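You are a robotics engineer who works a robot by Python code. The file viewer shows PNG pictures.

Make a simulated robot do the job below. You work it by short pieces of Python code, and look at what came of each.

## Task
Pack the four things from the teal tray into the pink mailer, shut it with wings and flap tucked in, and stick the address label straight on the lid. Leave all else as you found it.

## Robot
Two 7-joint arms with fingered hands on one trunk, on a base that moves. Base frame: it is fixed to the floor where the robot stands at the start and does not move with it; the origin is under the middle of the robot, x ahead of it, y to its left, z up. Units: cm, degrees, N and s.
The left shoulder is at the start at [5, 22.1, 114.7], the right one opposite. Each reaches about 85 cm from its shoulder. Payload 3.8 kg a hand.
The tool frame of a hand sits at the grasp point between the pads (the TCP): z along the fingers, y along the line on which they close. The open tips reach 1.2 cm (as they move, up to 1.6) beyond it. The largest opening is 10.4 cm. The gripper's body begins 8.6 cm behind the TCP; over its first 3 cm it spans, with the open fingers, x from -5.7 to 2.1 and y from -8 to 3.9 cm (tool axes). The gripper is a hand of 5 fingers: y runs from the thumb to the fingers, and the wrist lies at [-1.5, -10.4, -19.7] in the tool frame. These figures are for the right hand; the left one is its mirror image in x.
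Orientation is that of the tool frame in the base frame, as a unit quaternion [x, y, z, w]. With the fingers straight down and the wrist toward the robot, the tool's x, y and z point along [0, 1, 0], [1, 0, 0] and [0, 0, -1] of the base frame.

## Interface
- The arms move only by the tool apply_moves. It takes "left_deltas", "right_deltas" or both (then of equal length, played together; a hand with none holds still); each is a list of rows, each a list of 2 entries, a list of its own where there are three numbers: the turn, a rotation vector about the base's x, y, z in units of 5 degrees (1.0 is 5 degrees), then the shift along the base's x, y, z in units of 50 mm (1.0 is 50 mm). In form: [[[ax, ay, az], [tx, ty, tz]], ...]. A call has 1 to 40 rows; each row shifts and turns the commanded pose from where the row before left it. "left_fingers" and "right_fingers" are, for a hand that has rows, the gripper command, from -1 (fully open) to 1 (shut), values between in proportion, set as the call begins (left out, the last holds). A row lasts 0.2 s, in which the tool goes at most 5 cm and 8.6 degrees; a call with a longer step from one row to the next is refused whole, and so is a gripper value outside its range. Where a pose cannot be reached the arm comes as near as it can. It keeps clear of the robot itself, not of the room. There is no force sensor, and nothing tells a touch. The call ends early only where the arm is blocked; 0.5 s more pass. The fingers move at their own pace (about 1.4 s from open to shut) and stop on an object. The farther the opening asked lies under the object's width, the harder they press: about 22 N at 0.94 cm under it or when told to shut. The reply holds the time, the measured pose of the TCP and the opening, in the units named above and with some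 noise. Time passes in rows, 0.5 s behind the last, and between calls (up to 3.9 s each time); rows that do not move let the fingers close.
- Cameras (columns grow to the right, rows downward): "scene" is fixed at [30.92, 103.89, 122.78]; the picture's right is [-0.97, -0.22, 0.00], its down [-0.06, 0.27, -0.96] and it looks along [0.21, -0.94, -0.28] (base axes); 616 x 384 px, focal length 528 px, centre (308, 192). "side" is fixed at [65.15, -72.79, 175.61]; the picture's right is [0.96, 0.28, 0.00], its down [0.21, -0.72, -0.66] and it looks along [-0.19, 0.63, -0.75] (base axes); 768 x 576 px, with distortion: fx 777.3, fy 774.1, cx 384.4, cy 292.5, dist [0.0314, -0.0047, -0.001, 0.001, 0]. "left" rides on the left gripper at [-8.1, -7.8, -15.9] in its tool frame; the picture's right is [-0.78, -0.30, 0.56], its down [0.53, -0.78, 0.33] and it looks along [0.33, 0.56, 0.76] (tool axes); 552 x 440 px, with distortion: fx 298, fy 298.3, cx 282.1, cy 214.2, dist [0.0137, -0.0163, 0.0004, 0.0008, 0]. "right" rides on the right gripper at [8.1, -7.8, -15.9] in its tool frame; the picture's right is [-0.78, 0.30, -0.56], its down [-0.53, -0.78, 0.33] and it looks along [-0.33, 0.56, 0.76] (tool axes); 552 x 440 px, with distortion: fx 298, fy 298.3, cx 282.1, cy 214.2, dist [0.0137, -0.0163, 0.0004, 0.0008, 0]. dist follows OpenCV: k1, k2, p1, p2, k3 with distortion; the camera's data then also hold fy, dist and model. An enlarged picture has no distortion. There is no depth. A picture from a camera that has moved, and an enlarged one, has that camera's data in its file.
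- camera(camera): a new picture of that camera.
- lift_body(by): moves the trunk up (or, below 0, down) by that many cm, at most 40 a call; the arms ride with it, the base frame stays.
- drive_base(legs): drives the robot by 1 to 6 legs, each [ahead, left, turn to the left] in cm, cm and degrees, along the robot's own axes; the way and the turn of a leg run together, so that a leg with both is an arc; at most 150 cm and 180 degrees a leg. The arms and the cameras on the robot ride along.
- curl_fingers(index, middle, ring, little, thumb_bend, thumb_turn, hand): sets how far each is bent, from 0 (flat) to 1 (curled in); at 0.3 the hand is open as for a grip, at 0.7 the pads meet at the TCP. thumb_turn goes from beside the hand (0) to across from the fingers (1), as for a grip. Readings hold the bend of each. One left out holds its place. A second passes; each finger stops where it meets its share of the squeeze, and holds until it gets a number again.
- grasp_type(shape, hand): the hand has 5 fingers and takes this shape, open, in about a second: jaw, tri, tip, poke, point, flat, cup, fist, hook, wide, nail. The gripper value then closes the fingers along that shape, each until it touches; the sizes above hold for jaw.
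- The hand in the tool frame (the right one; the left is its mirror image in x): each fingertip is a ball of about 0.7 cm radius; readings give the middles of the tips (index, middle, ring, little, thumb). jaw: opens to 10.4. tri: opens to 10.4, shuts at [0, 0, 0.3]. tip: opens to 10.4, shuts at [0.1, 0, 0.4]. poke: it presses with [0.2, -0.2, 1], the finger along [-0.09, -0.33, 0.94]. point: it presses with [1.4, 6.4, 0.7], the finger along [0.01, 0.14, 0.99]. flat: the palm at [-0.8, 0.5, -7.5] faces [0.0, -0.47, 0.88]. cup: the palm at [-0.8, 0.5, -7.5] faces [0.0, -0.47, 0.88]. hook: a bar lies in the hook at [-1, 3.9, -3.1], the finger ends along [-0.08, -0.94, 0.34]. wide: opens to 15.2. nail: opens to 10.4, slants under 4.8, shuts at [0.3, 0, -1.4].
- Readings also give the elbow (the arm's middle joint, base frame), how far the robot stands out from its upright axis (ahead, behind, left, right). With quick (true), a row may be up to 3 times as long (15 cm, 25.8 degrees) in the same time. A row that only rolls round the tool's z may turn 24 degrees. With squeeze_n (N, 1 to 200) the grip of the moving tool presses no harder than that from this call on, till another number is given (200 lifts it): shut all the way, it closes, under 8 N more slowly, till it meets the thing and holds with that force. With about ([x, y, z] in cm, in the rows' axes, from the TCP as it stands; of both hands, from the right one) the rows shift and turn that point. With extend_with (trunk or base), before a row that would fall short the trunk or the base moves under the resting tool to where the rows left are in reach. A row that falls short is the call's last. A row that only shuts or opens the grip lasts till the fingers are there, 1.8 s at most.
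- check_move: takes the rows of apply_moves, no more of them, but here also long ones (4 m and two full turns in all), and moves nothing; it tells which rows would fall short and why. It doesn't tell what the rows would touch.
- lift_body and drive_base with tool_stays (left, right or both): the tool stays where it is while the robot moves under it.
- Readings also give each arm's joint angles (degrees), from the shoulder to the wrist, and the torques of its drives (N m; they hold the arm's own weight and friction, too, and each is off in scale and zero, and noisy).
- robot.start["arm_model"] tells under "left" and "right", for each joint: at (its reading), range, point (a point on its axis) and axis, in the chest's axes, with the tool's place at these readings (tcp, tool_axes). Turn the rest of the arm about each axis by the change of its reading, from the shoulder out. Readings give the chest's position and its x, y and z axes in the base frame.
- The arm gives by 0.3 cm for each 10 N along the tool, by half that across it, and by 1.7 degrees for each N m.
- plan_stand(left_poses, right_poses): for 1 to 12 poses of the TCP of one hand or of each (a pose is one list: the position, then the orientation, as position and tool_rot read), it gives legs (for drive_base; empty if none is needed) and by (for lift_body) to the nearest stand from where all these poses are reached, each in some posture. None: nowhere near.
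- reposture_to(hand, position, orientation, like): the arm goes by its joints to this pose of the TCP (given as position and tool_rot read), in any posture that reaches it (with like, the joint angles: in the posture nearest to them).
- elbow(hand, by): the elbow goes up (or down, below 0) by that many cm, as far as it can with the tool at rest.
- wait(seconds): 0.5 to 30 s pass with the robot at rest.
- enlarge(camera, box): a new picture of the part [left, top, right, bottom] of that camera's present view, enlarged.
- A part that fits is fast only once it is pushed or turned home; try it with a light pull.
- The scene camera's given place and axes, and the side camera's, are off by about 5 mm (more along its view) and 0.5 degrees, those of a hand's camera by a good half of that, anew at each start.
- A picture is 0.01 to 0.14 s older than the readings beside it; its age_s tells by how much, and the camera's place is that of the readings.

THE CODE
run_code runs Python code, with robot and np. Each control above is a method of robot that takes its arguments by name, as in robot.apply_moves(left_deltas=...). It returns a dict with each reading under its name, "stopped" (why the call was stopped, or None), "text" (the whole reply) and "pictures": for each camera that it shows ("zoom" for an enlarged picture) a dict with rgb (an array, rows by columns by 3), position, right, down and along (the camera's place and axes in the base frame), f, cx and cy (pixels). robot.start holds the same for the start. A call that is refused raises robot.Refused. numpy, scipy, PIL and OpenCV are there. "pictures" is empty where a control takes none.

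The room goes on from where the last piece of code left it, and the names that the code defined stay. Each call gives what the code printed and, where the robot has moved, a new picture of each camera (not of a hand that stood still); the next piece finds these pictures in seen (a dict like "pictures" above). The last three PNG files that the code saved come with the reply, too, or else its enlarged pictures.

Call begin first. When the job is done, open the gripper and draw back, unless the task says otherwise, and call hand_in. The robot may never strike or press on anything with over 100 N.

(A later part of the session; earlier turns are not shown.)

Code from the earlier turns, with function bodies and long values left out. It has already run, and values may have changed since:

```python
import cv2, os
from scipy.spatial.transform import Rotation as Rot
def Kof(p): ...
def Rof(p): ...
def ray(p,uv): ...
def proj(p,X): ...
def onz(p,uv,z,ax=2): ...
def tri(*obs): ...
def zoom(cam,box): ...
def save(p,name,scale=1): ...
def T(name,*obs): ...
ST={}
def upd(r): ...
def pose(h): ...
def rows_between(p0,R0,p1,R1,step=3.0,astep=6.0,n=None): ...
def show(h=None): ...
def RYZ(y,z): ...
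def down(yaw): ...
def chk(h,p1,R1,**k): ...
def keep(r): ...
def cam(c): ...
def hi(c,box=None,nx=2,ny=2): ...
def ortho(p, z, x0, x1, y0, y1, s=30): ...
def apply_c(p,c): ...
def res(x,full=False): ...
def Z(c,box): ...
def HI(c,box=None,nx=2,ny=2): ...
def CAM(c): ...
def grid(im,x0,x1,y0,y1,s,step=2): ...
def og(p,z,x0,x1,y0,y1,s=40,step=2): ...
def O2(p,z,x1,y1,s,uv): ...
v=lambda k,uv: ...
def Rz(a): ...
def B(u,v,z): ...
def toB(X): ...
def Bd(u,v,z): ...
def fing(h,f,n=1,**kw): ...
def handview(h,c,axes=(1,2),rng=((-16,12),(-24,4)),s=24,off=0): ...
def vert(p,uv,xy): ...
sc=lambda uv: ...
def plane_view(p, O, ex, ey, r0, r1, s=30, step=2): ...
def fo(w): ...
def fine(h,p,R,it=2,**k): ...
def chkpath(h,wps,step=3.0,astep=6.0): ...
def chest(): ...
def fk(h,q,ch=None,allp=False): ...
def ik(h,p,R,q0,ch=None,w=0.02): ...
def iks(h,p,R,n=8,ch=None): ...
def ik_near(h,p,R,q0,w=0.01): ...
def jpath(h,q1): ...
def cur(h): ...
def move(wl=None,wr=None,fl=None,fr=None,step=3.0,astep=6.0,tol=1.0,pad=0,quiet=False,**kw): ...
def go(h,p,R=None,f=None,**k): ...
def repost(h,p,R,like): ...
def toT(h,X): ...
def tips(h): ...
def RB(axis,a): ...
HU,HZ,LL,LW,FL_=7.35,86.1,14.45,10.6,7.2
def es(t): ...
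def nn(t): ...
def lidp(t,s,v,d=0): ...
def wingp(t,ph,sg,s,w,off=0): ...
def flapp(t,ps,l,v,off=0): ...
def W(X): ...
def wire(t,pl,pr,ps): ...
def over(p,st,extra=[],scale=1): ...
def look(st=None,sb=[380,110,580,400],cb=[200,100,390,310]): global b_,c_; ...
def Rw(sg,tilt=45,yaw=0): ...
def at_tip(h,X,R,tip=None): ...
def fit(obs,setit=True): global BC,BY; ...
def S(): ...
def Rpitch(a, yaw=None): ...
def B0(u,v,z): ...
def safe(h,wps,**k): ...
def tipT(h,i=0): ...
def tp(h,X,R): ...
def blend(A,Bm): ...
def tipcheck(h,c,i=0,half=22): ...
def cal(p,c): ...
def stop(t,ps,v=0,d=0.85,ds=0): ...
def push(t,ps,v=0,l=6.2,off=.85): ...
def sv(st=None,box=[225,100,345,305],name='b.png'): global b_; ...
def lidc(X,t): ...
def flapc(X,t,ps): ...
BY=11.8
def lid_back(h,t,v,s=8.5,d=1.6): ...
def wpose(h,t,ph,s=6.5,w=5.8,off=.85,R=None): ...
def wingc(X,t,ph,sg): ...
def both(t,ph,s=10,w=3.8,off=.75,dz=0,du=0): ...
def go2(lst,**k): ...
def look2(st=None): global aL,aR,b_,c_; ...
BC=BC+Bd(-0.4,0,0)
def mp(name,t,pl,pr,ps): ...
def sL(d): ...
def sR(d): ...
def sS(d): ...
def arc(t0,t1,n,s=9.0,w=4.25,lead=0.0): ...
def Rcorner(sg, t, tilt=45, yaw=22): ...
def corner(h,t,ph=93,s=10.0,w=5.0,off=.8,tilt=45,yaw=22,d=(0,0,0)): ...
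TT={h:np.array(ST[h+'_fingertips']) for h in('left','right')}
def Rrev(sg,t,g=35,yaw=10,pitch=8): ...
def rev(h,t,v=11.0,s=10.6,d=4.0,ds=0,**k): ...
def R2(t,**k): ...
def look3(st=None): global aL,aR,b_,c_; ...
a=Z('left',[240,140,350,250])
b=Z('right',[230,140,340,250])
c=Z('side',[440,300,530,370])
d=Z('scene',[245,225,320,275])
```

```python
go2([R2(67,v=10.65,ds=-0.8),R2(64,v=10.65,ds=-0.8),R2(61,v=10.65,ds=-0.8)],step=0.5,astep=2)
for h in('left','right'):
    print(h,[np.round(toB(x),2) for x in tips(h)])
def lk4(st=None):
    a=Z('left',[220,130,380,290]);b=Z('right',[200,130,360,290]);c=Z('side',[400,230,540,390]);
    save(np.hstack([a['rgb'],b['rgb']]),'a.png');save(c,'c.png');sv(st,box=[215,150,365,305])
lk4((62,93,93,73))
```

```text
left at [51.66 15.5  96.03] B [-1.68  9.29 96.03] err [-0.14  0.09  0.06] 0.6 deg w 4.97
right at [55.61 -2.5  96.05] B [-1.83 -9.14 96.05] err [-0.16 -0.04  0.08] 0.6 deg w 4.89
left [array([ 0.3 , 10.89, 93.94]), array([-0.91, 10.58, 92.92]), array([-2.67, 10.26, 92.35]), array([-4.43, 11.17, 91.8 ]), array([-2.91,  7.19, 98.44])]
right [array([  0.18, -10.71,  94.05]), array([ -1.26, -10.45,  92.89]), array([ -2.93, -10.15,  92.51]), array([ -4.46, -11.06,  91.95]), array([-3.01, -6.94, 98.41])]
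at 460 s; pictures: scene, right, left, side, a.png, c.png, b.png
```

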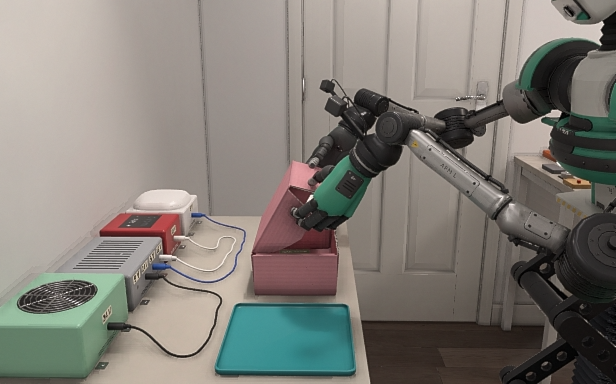

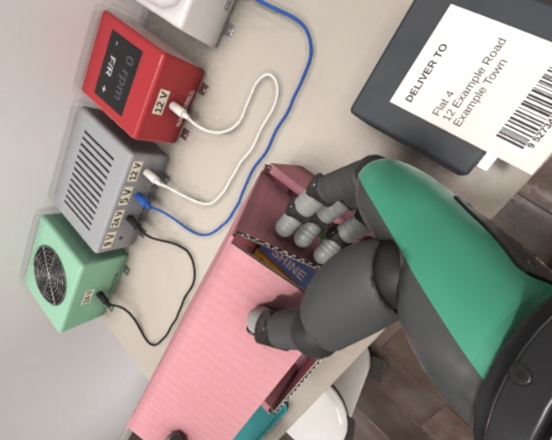

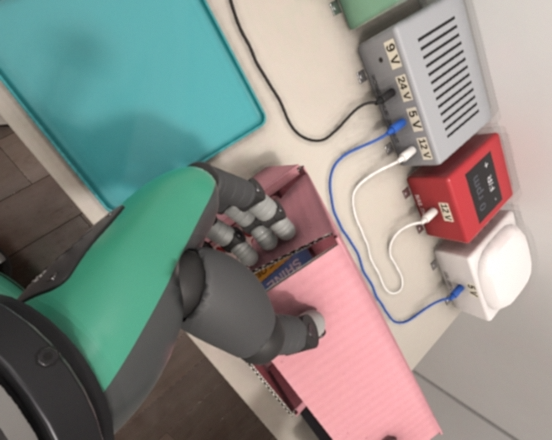

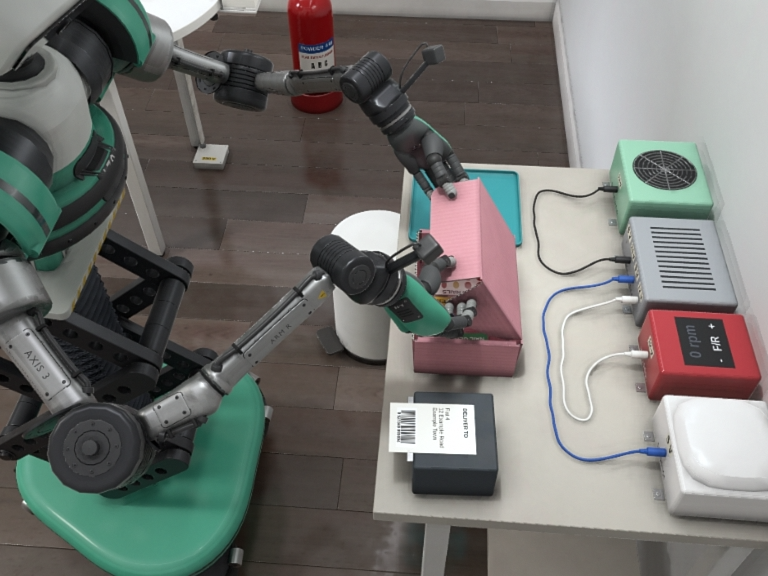

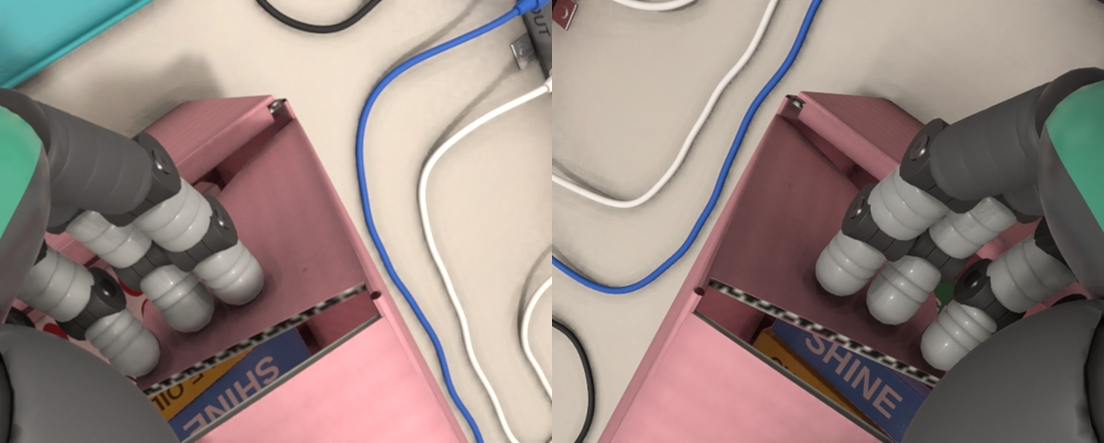

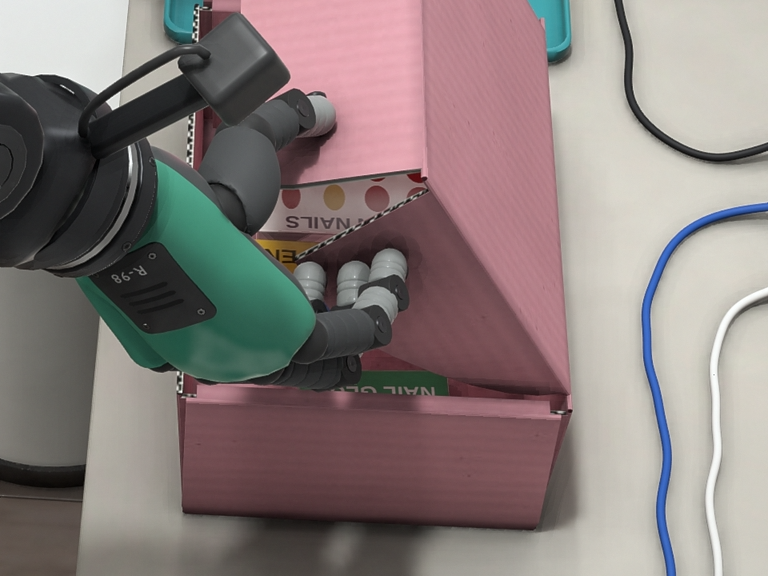

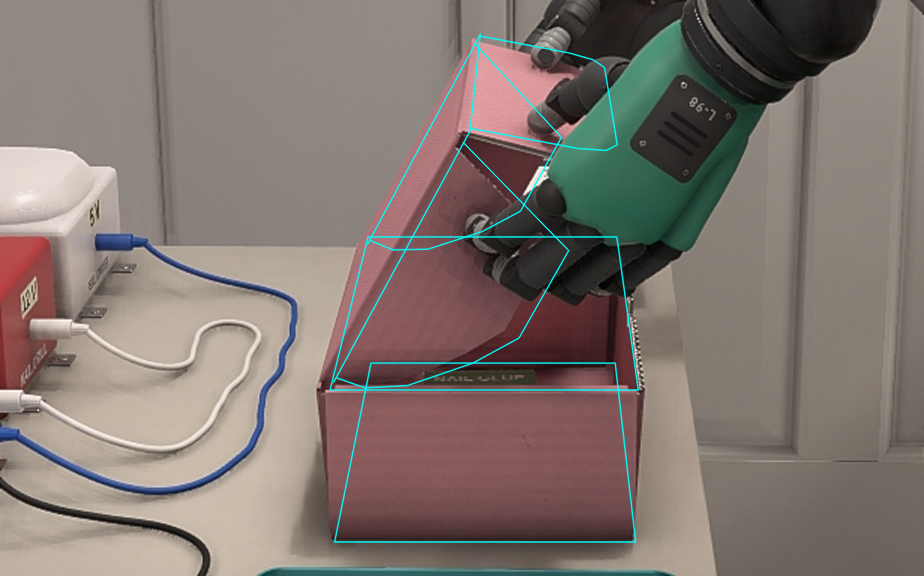

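```python
go2([R2(58,v=10.9,ds=-0.7),R2(55,v=11.1,ds=-0.6),R2(52,v=11.2,ds=-0.5)],step=0.5,astep=2)
for h in('left','right'):
    print(h,[np.round(toB(x),2) for x in tips(h)])
lk4((54,93,93,78))
```

```text
left at [49.98 15.71 94.73] B [-3.28  9.87 94.73] err [-0.11  0.13  0.04] 0.4 deg w 4.98
right at [54.1  -3.43 94.68] B [-3.51 -9.71 94.68] err [-0.2  -0.08  0.02] 0.4 deg w 4.88
left [array([-0.99, 11.44, 92.95]), array([-2.16, 11.12, 91.91]), array([-3.69, 10.83, 90.94]), array([-5.34, 11.76, 90.14]), array([-4.93,  7.69, 97.  ])]
right [array([ -1.23, -11.28,  93.01]), array([ -2.48, -11.02,  91.64]), array([ -4.08, -10.79,  90.91]), array([ -5.5 , -11.61,  90.23]), array([-5.13, -7.45, 96.84])]
at 463 s; pictures: scene, right, left, side, a.png, c.png, b.png
```

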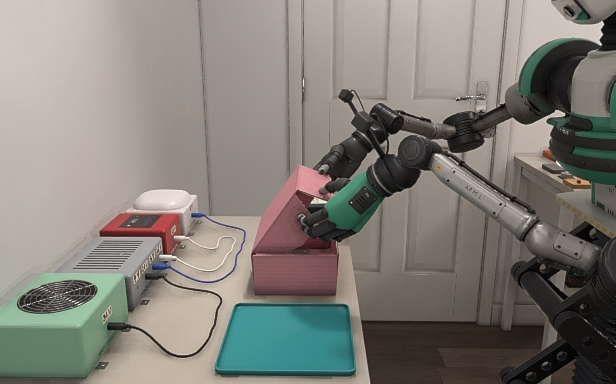

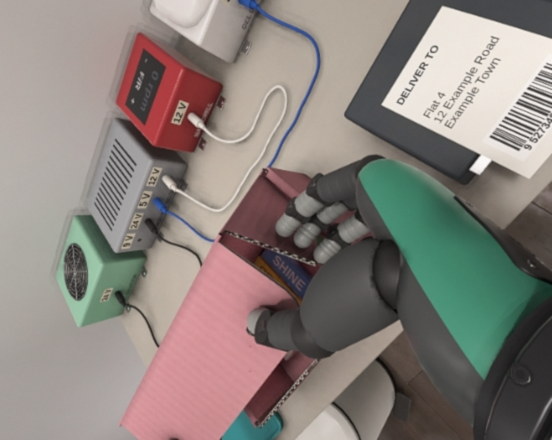

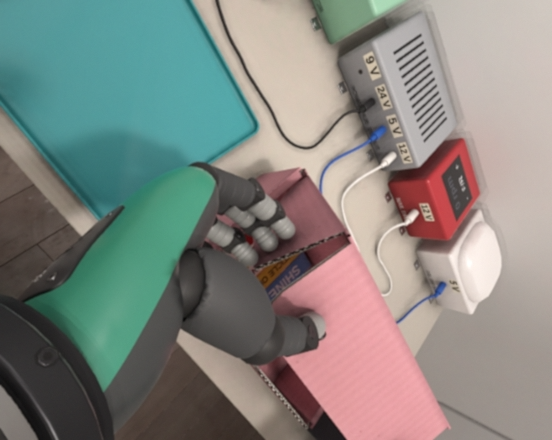

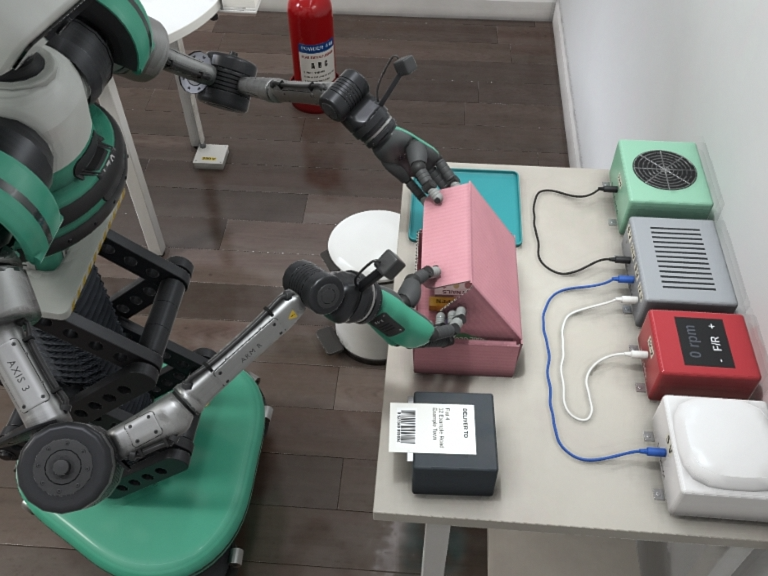

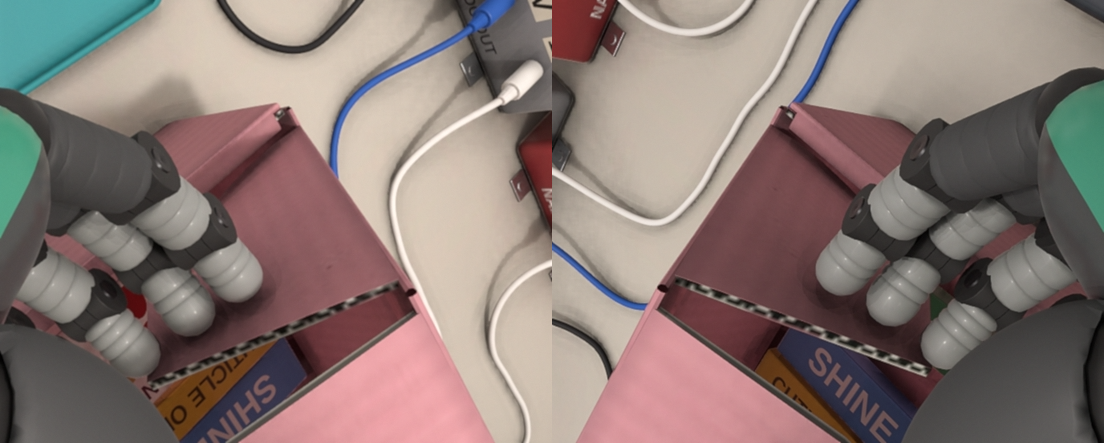

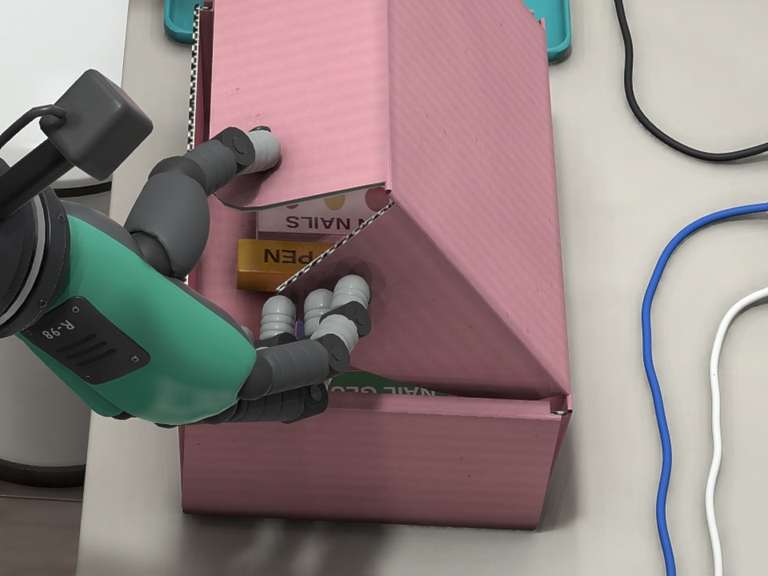

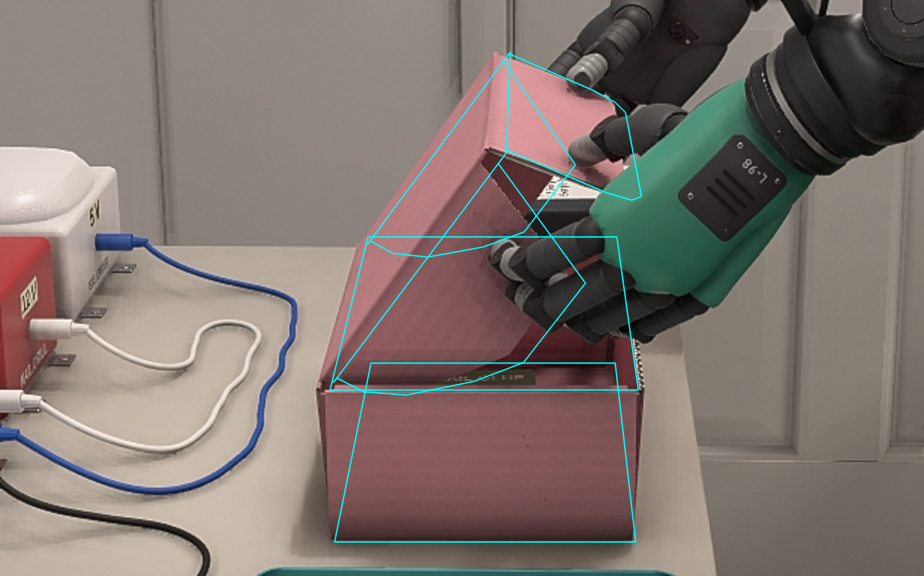

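```python
go2([R2(50,v=11.3,ds=-0.7),R2(48.5,v=11.5,ds=-0.9),R2(48.5,v=12.5,ds=-0.9)],step=0.4,astep=2)
for h in('left','right'):
    print(h,[np.round(toB(x),2) for x in tips(h)])
lk4((55,89,89,82))
print({k:v for k,v in ST.items() if 'chest' in k or 'base' in k})
```

```text
left at [49.4  16.8  93.77] B [-3.6  11.06 93.77] err [-0.16  0.01  0.05] 0.3 deg w 5.5
right at [54.31 -4.86 93.58] B [ -3.63 -11.15  93.58] err [-0.04 -0.18 -0.11] 0.3 deg w 5.61
left [array([-1.04, 12.82, 92.02]), array([-2.26, 12.54, 90.82]), array([-3.46, 12.43, 89.65]), array([-5.01, 13.31, 88.84]), array([-5.37,  8.69, 95.93])]
right [array([ -1.03, -13.  ,  91.66]), array([ -2.19, -12.57,  90.53]), array([ -3.37, -12.7 ,  89.33]), array([ -4.84, -13.49,  88.45]), array([-5.6 , -8.83, 95.83])]
{'chest position': [-6.09, -5.7, 114.87], 'chest axes': [[0.9691, 0.1996, -0.1453], [-0.2017, 0.9794, 0.0001], [0.1423, 0.0292, 0.9894]]}
at 465 s; pictures: scene, right, left, side, a.png, c.png, b.png
```

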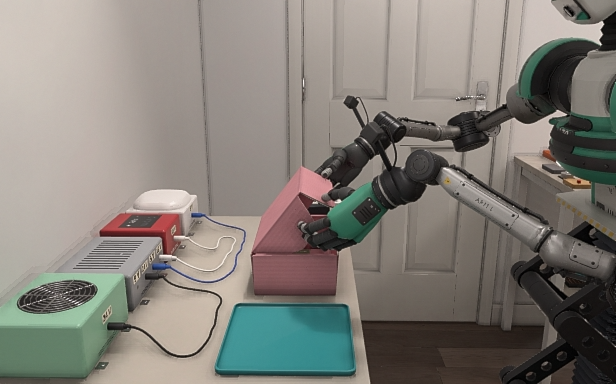

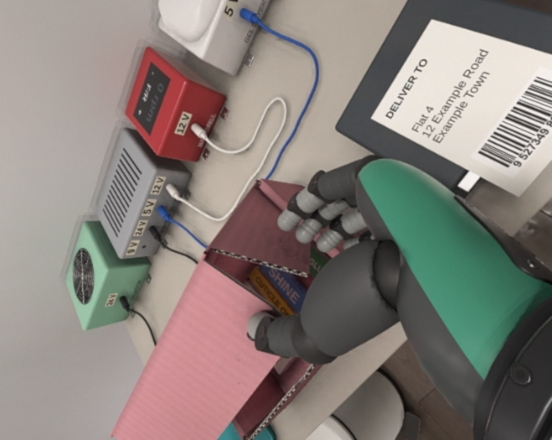

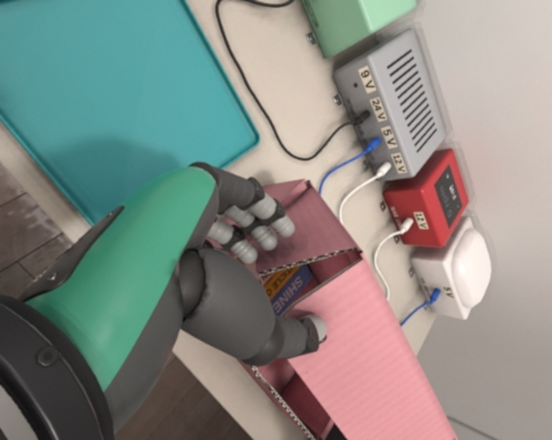

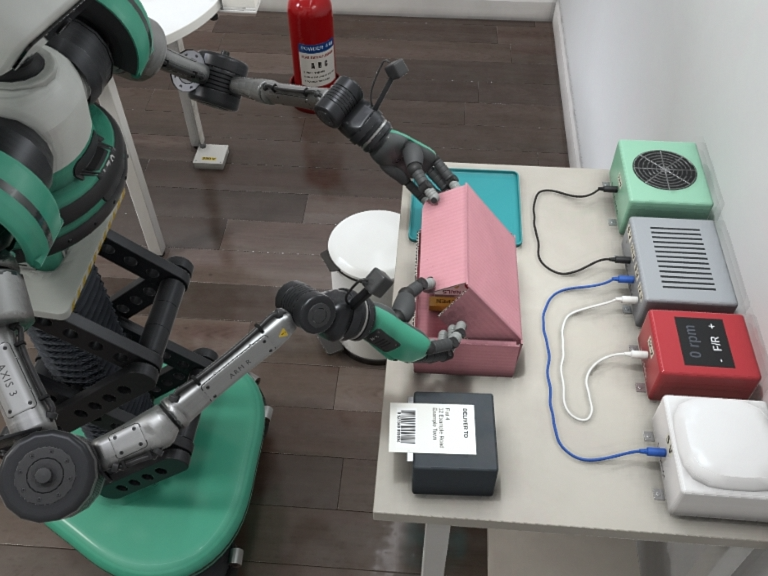

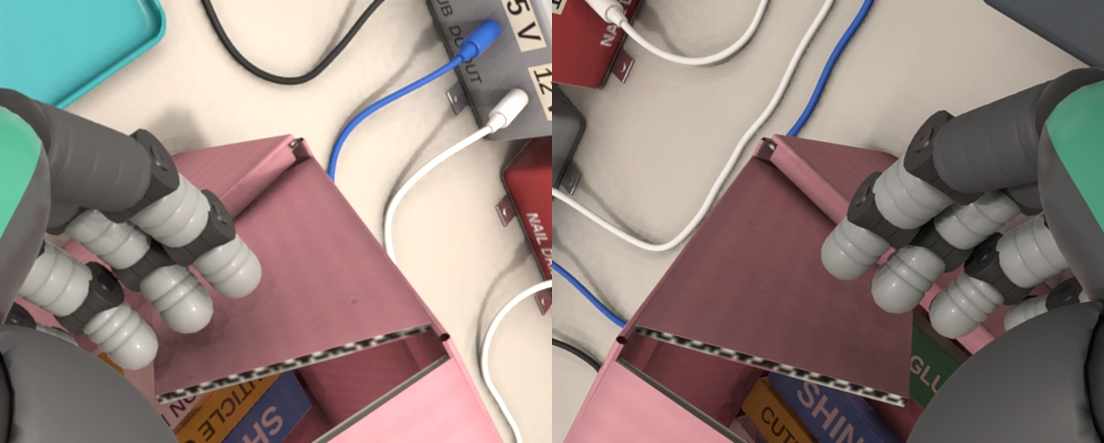

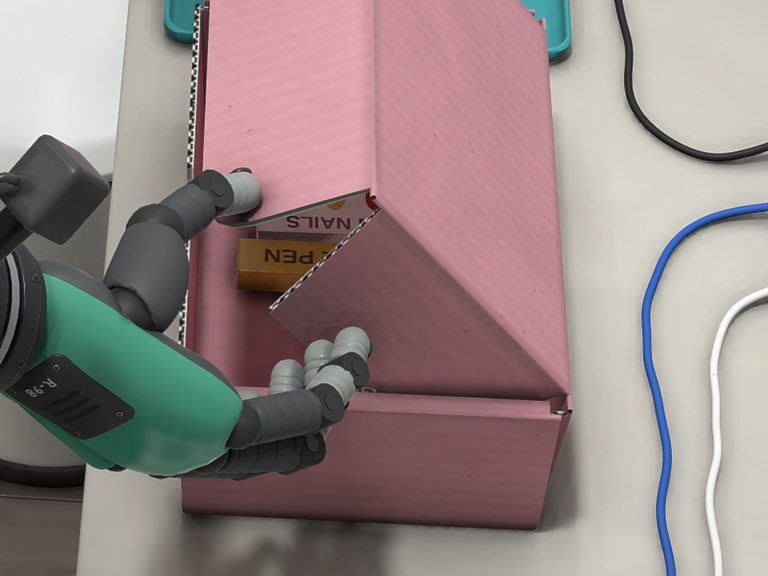

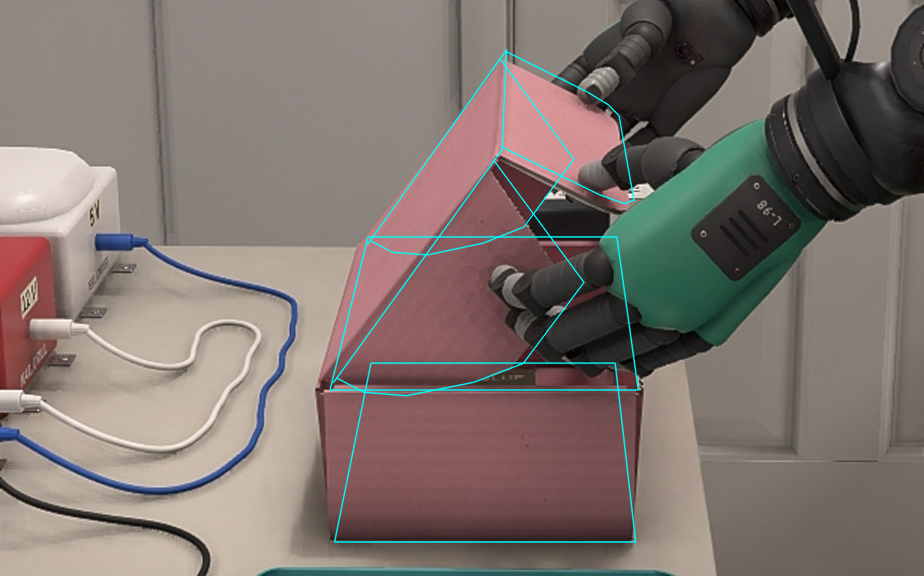

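```python
def G(t,g,v=-2.0,sf=10.0,df=-0.85,up=0):
    # right jaw: middle finger tip on lid at s=sf ; finger->thumb vector at angle g in lid frame
    R=Rz(BY)*Rot.from_euler('y',-(g-t),degrees=True)*RYZ([1,0,0],[0,0,-1])
    f=np.array([0,TT['right'][1][1],TT['right'][1][2]])
    return (W(lidp(t,sf,v,df))-R.apply(f)+[0,0,up],R)
p,R=G(55,38)
print(toB(p),R.apply([0,1,0]),R.apply([0,0,1]))
print([np.round(toB(p+R.apply(x)),2) for x in TT['right']], flapp(55,83,3.7,0,.85))
p0,R0=cur('right')
w=[(p0+Bd(-1.0,-1.0,2.5),R0),(p0+Bd(-2,-3,12),R0),(G(55,38,up=11)[0]+Bd(0,-5,0),G(55,38)[1]),G(55,38,up=6)]
chkpath('right',w)
chkpath('right',w+[G(55,38),G(45,38),G(32,40),G(28,56),G(20,56)])
show()
```

```text
[-0.95 -2.   96.1 ] [ 0.93  0.21 -0.29] [-0.29 -0.06 -0.96]
[array([ 2.4 , -1.48, 94.69]), array([ 2.36, -3.07, 94.68]), array([ 2.5 , -4.84, 95.02]), array([ 3.04, -6.18, 96.14]), array([-4.58, -2.07, 96.85])] [-4.55  0.   96.85]
25 every row is in reach
38 every row is in reach
left [49.4  16.8  93.77] y [ 0.41  0.68 -0.61] z [ 0.7  -0.67 -0.26] w 5.5 q [34.1, 38.7, -30.5, 114.0, 29.6, -60.1, 136.2] elb [2.38, 36.11, 93.98]
right [54.31 -4.86 93.58] y [ 0.67 -0.42 -0.61] z [ 0.33  0.91 -0.27] w 5.61 q [46.5, 50.6, -46.0, 112.3, 37.2, -50.9, 143.7] elb [20.18, -44.58, 99.73]
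at 465 s; pictures: scene, side
```

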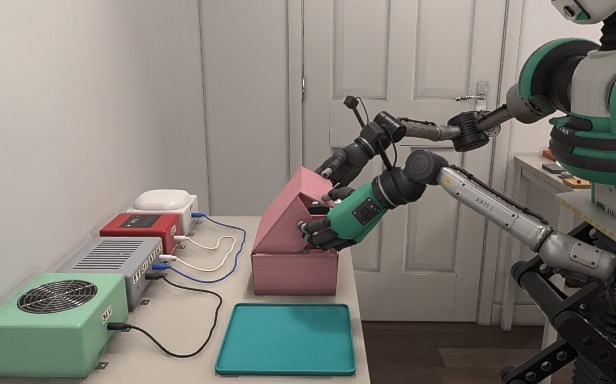

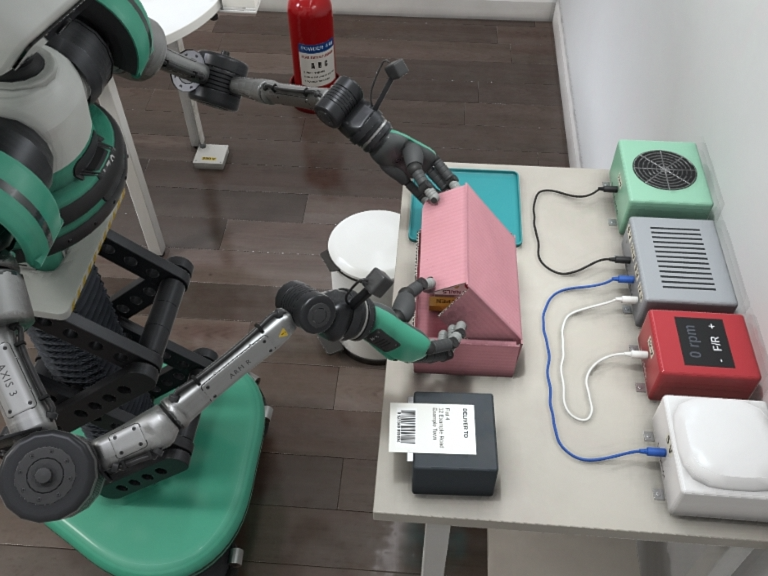

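```python
move(wr=w[:1],step=0.7)
move(wr=w[1:])
show()
sv((55,89,89,83),box=[215,130,365,305])
aR=Z('right',[60,60,440,440]);save(over(aR,(55,89,89,83)),'a.png')
```

```text
right at [53.41 -6.09 96.24] B [ -4.78 -12.15  96.24] err [-0.19 -0.22  0.05] 0.3 deg w 5.75
right at [ 54.78   4.54 102.03] B [ -1.08  -2.09 102.03] err [-0.11 -0.11 -0.07] 0.2 deg w 5.75
left [49.38 16.85 93.78] y [ 0.41  0.68 -0.61] z [ 0.7  -0.67 -0.26] w 5.73 q [34.6, 39.5, -31.3, 113.9, 29.9, -59.6, 137.0] elb [2.17, 36.49, 94.15]
right [ 54.78   4.54 102.03] y [ 0.93  0.21 -0.29] z [-0.28 -0.07 -0.96] w 5.75 q [96.8, 9.2, -67.3, 56.9, 62.1, -93.3, 41.5] elb [31.37, -22.45, 114.6]
at 472 s; pictures: scene, right, side, b.png, a.png
```

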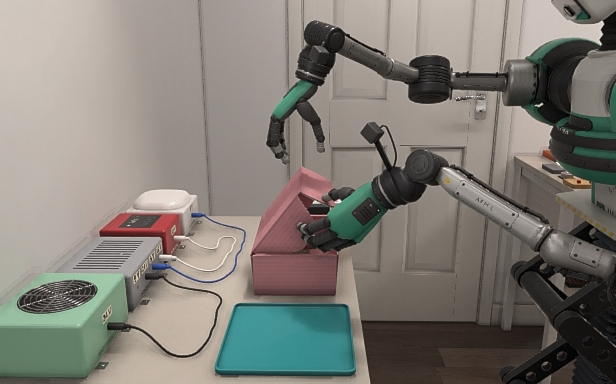

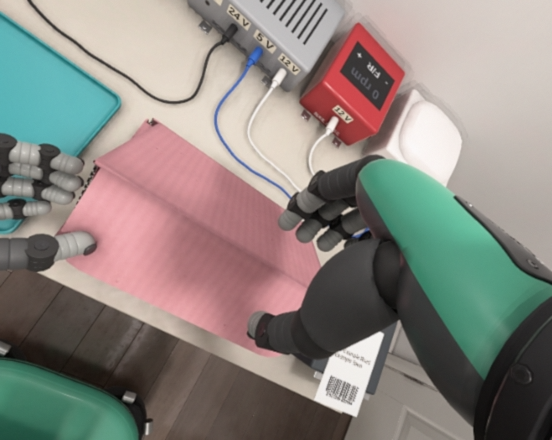

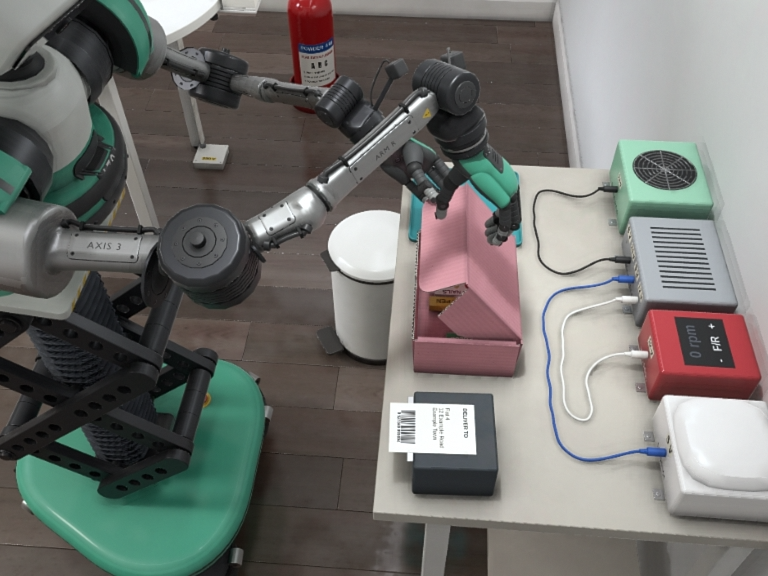

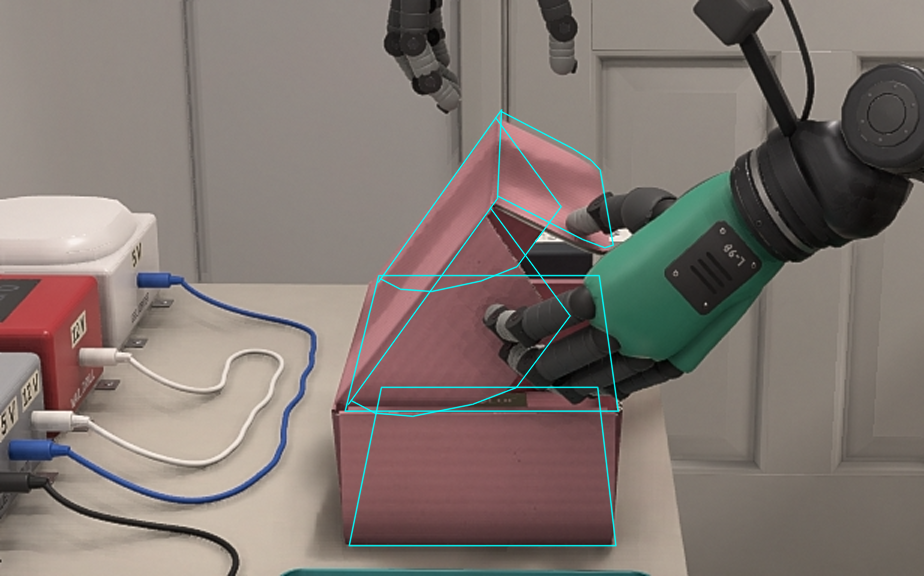

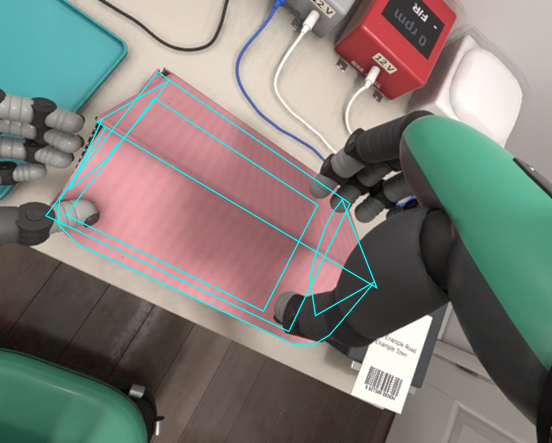

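```python
print({k:v for k,v in ST.items() if k.startswith('right')})
move(wr=[G(55,38,up=2),G(55,38,up=0.2)],step=1)
print([np.round(toB(x),2) for x in tips('right')])
sv((55,89,89,83),box=[215,130,365,305])
```

```text
{'right_position': [54.78, 4.54, 102.03], 'right_tool_rot': [0.618, 0.772, -0.116, -0.091], 'right_grip_width': 5.75, 'right_shape': 'jaw', 'right_bend': [0.48, 0.48, 0.48, 0.48, 0.46, 1.0], 'right_fingertips': [[0.56, 3.66, 0.37], [-1.11, 3.46, 0.41], [-2.74, 3.61, 0.0], [-4.21, 3.77, -1.17], [0.02, -3.7, 0.3]], 'right_joint angles': [96.8, 9.2, -67.3, 56.9, 62.1, -93.3, 41.5], 'right_joint torques': [17.52, 0.6, 4.81, 3.72, -0.53, 0.08, 0.03], 'right_elbow': [31.37, -22.45, 114.6], "right joints allow a turn about the tool's z of": [40.0, -60.0], 'right hand out of reach, approached as far as the arm can': 'row 2 (row 2: joint 4 at its end (1 is at the shoulder); short by 2.2 cm and 5.0 degrees)'}
right at [54.79  4.54 96.44] B [-1.07 -2.09 96.44] err [-0.1  -0.11  0.14] 0.2 deg w 5.78
[array([ 2.33, -1.54, 95.02]), array([ 2.22, -3.12, 94.96]), array([ 2.38, -4.84, 95.39]), array([ 2.87, -6.31, 96.47]), array([-4.7 , -2.06, 97.23])]
at 474 s; pictures: scene, right, side, b.png
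```

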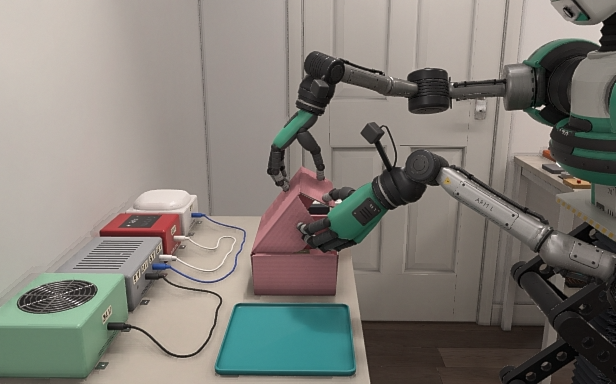

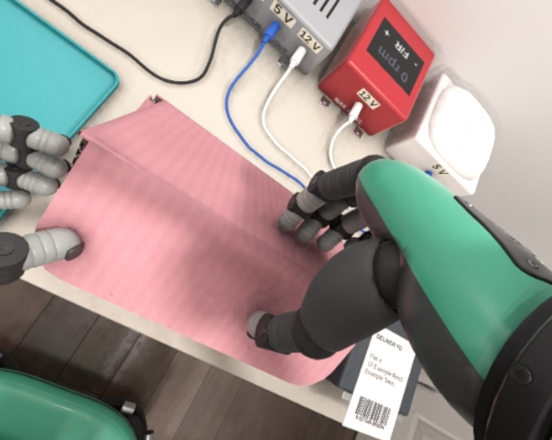

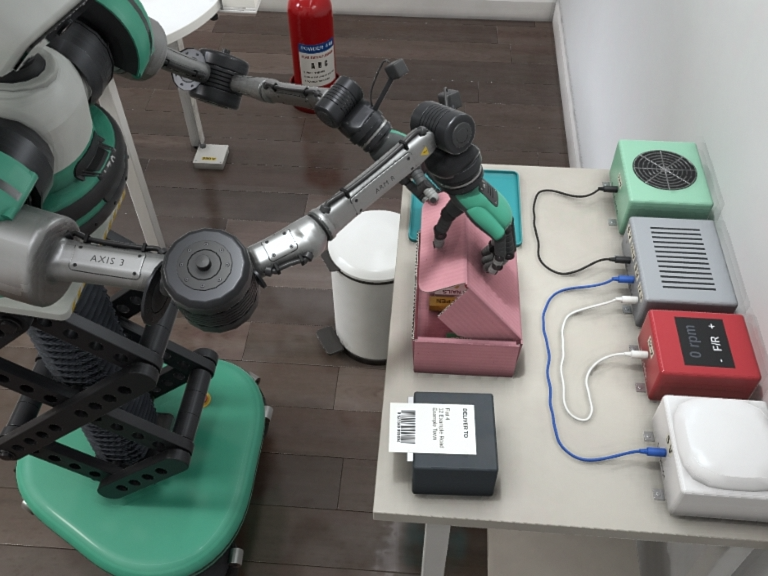

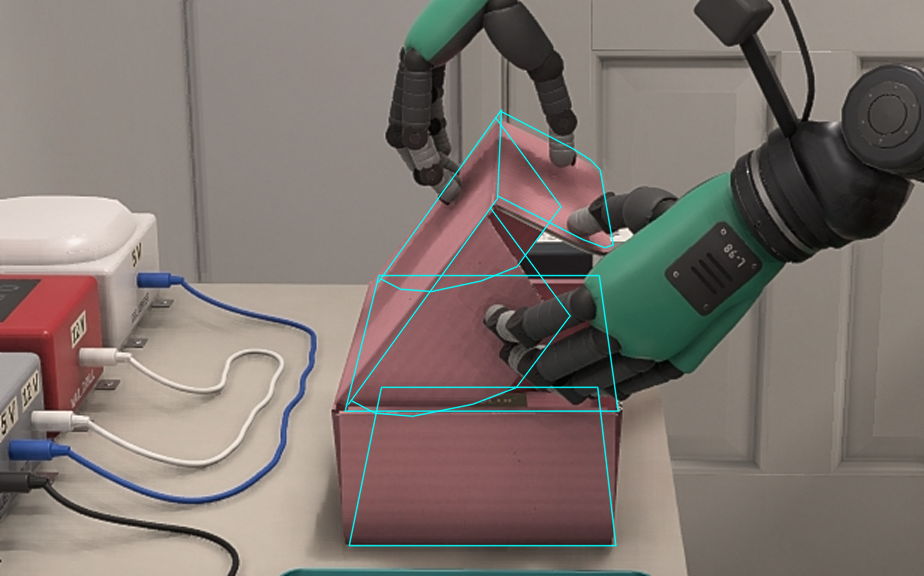

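```python
upd(robot.curl_fingers(index=0.48,middle=0.48,ring=0.48,little=0.48,thumb_bend=0.46,hand='right'))
print(ST['right_fingertips'],ST['right_grip_width'])
move(wr=[G(54.5,38),G(53,38)],step=0.4,astep=2)
p0,R0=cur('left')
move(wl=[(p0+Bd(-1.0,1.0,2.0),R0),(p0+Bd(-1,7,5),R0)],step=1.5)
print([np.round(toB(x),2) for x in tips('right')])
sv((53,89,89,83),box=[215,130,365,305])
```

```text
[[0.7, 3.53, 0.39], [-1.02, 3.58, 0.46], [-2.74, 3.61, 0.0], [-4.21, 3.77, -1.17], [-0.02, -3.93, 0.29]] 5.95
right at [54.41  4.44 95.77] B [-1.46 -2.1  95.77] err [-0.14 -0.14 -0.03] 0.4 deg w 6.0
left at [46.92 23.43 98.8 ] B [-4.54 18.08 98.8 ] err [-0.11  0.03  0.08] 0.2 deg w 5.69
[array([ 1.93, -1.47, 94.37]), array([ 1.92, -3.15, 94.47]), array([ 2.05, -4.87, 94.73]), array([ 2.51, -6.34, 95.82]), array([-5.37, -2.1 , 96.54])]
at 478 s; pictures: scene, right, left, side, b.png
```

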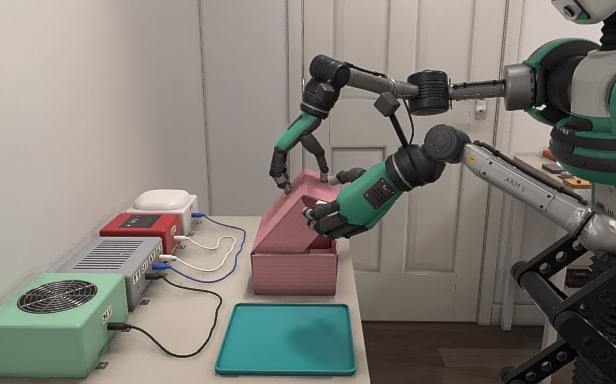

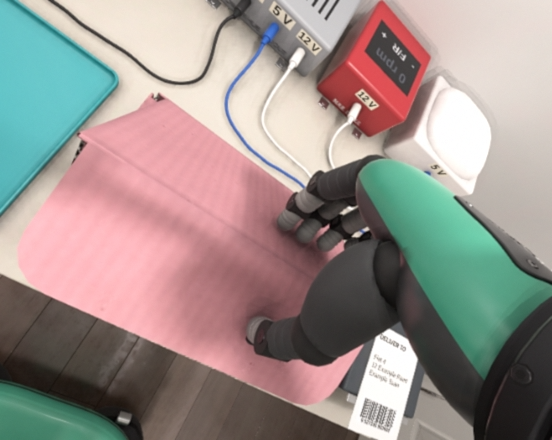

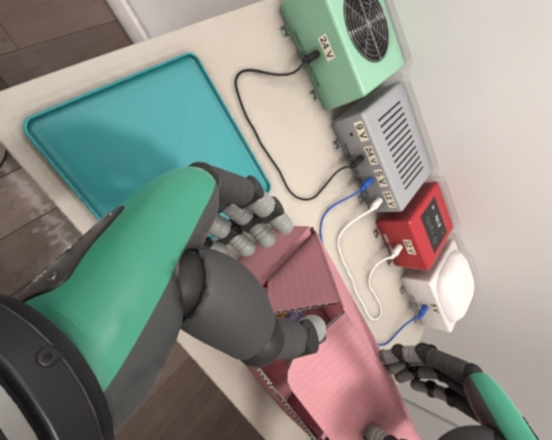

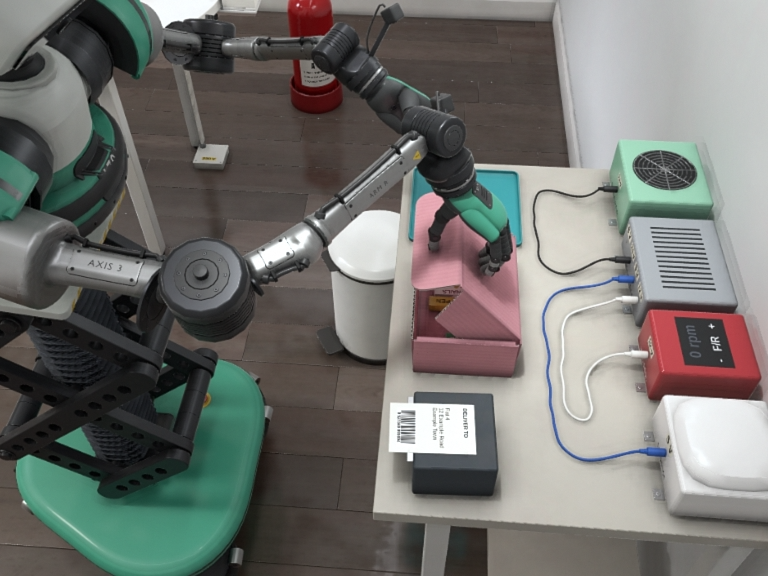

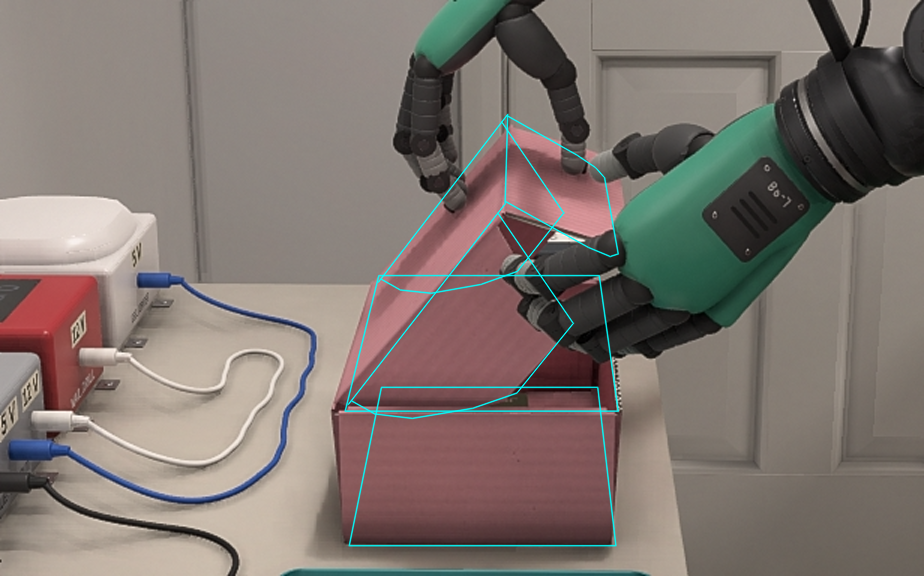

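```python
p0,R0=cur('left')
safe('left',[(p0+Bd(3,6,12),R0)])
move(wr=[G(50,39),G(46,40),G(42,41)],step=0.4,astep=2)
print([np.round(toB(x),2) for x in tips('right')])
sv((42,89,89,80),box=[225,160,365,305])
c_=Z('side',[390,180,550,390]);save(over(c_,(42,89,89,80)),'c.png')
```

```text
5 every row is in reach
left at [ 48.37  30.03 110.82] B [ -1.66  24.19 110.82] err [-0.25  0.12  0.1 ] 0.2 deg w 5.69
right at [52.68  4.08 93.82] B [-3.23 -2.07 93.82] err [-0.17 -0.11  0.04] 0.3 deg w 5.83
[array([ 0.27, -1.44, 93.32]), array([ 0.48, -3.34, 93.3 ]), array([ 0.38, -4.81, 93.78]), array([ 0.56, -6.27, 94.95]), array([-6.94, -1.99, 93.51])]
at 482 s; pictures: scene, right, left, side, b.png, c.png
```

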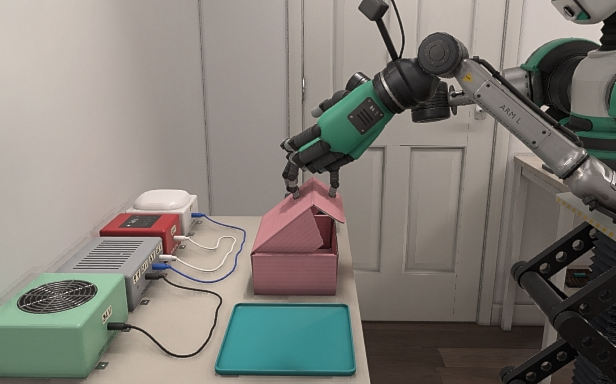

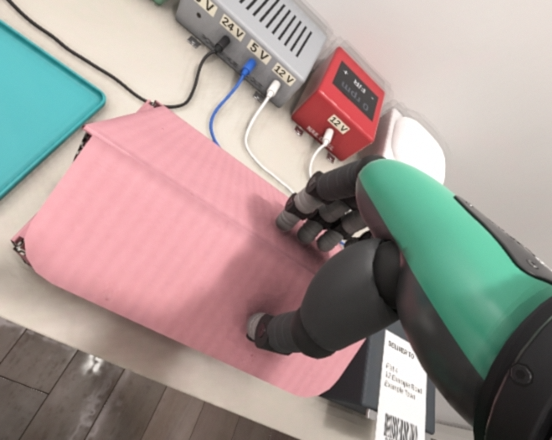

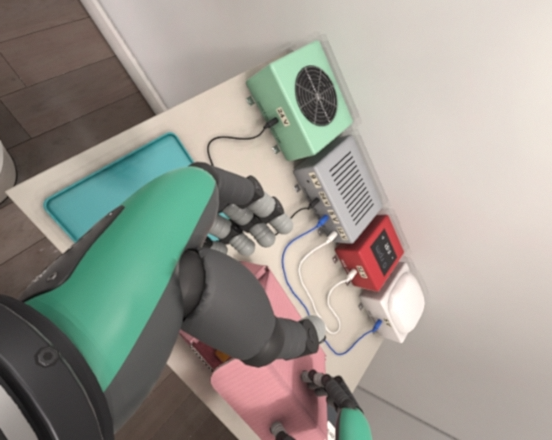

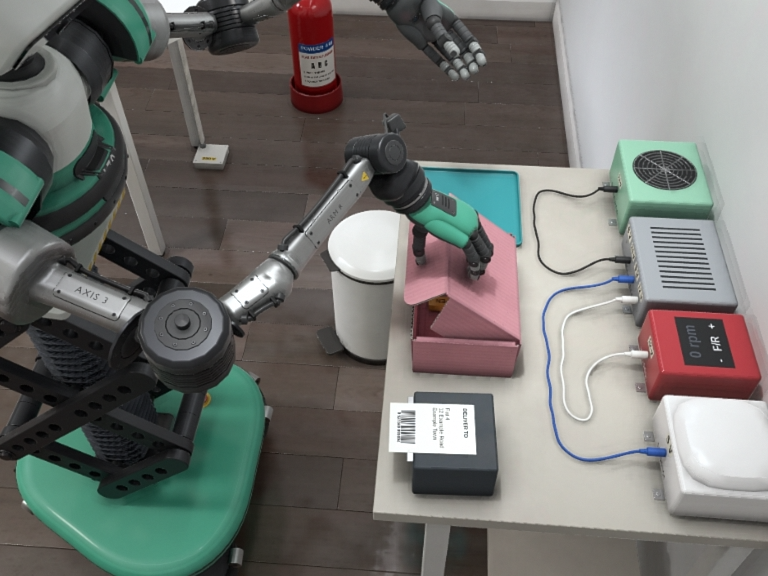

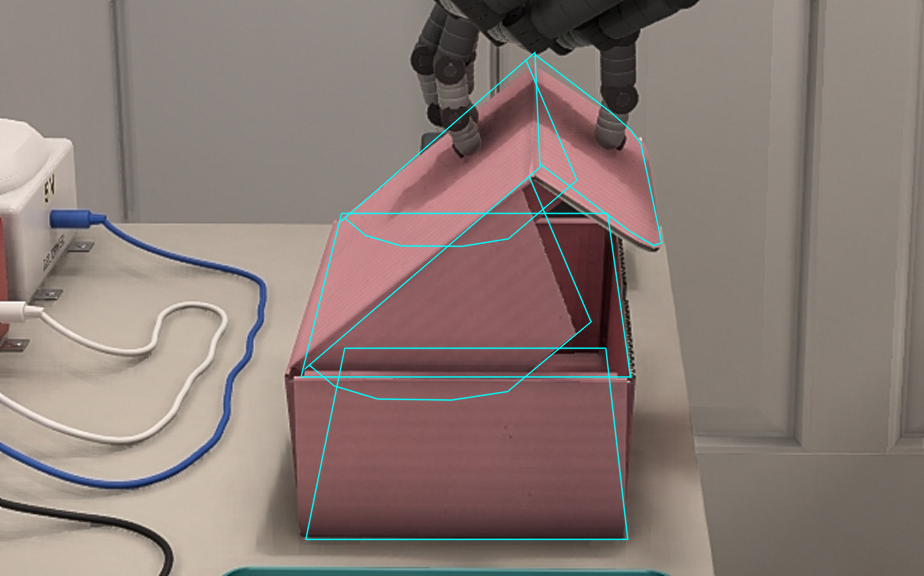

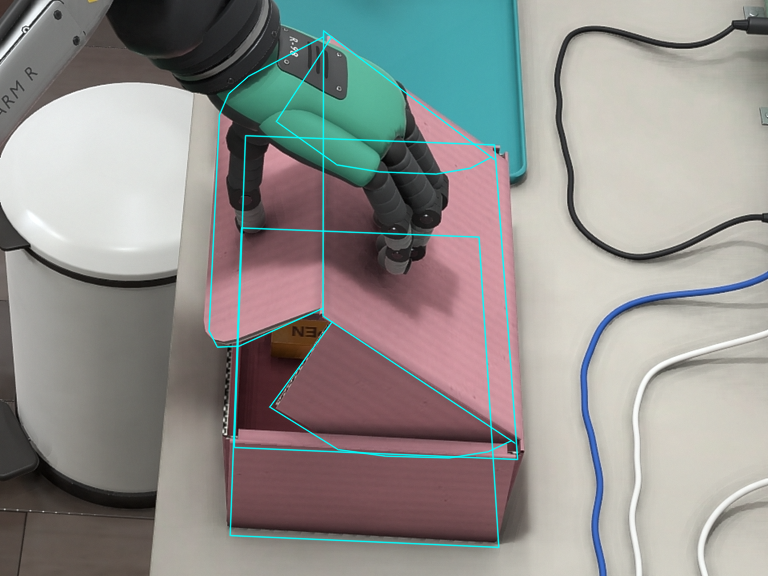

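```python
c_=Z('side',[385,240,485,380]);b_=Z('scene',[280,175,360,265])
def uz(p,v,u0=-11,u1=-2,z0=83,z1=97,s=50):
    # rectified view on plane v=const of box frame
    us=np.arange(u1,u0,-1/s);zs=np.arange(z1,z0,-1/s)
    U,Zz=np.meshgrid(us,zs)
    X=BC+Rz(BY).apply(np.c_[U.ravel(),np.full(U.size,v),Zz.ravel()])
    m=proj(p,X).reshape(len(zs),len(us),2).astype(np.float32)
    im=cv2.remap(p['rgb'],m[...,0],m[...,1],cv2.INTER_CUBIC)
    for u in range(int(u0),int(u1)+1):
        x=int((u1-u)*s);cv2.line(im,(x,0),(x,10),(255,255,0),1);cv2.putText(im,str(u),(x-8,24),0,.4,(255,255,0),1)
        for z in range(int(z0),int(z1)+1): cv2.circle(im,(x,int((z1-z)*s)),1,(0,255,255),-1)
    for z in range(int(z0),int(z1)+1): cv2.putText(im,str(z),(2,int((z1-z)*s)+4),0,.4,(255,255,0),1)
    return im
save(np.hstack([uz(b_,10.1),uz(c_,-10.1)]),'a.png')
print(flapp(41,80,7.2,0),lidp(41,LL,0))
```

```text
[-9.1   0.   90.95] [-3.51  0.   95.48]
at 482 s; pictures: a.png
```

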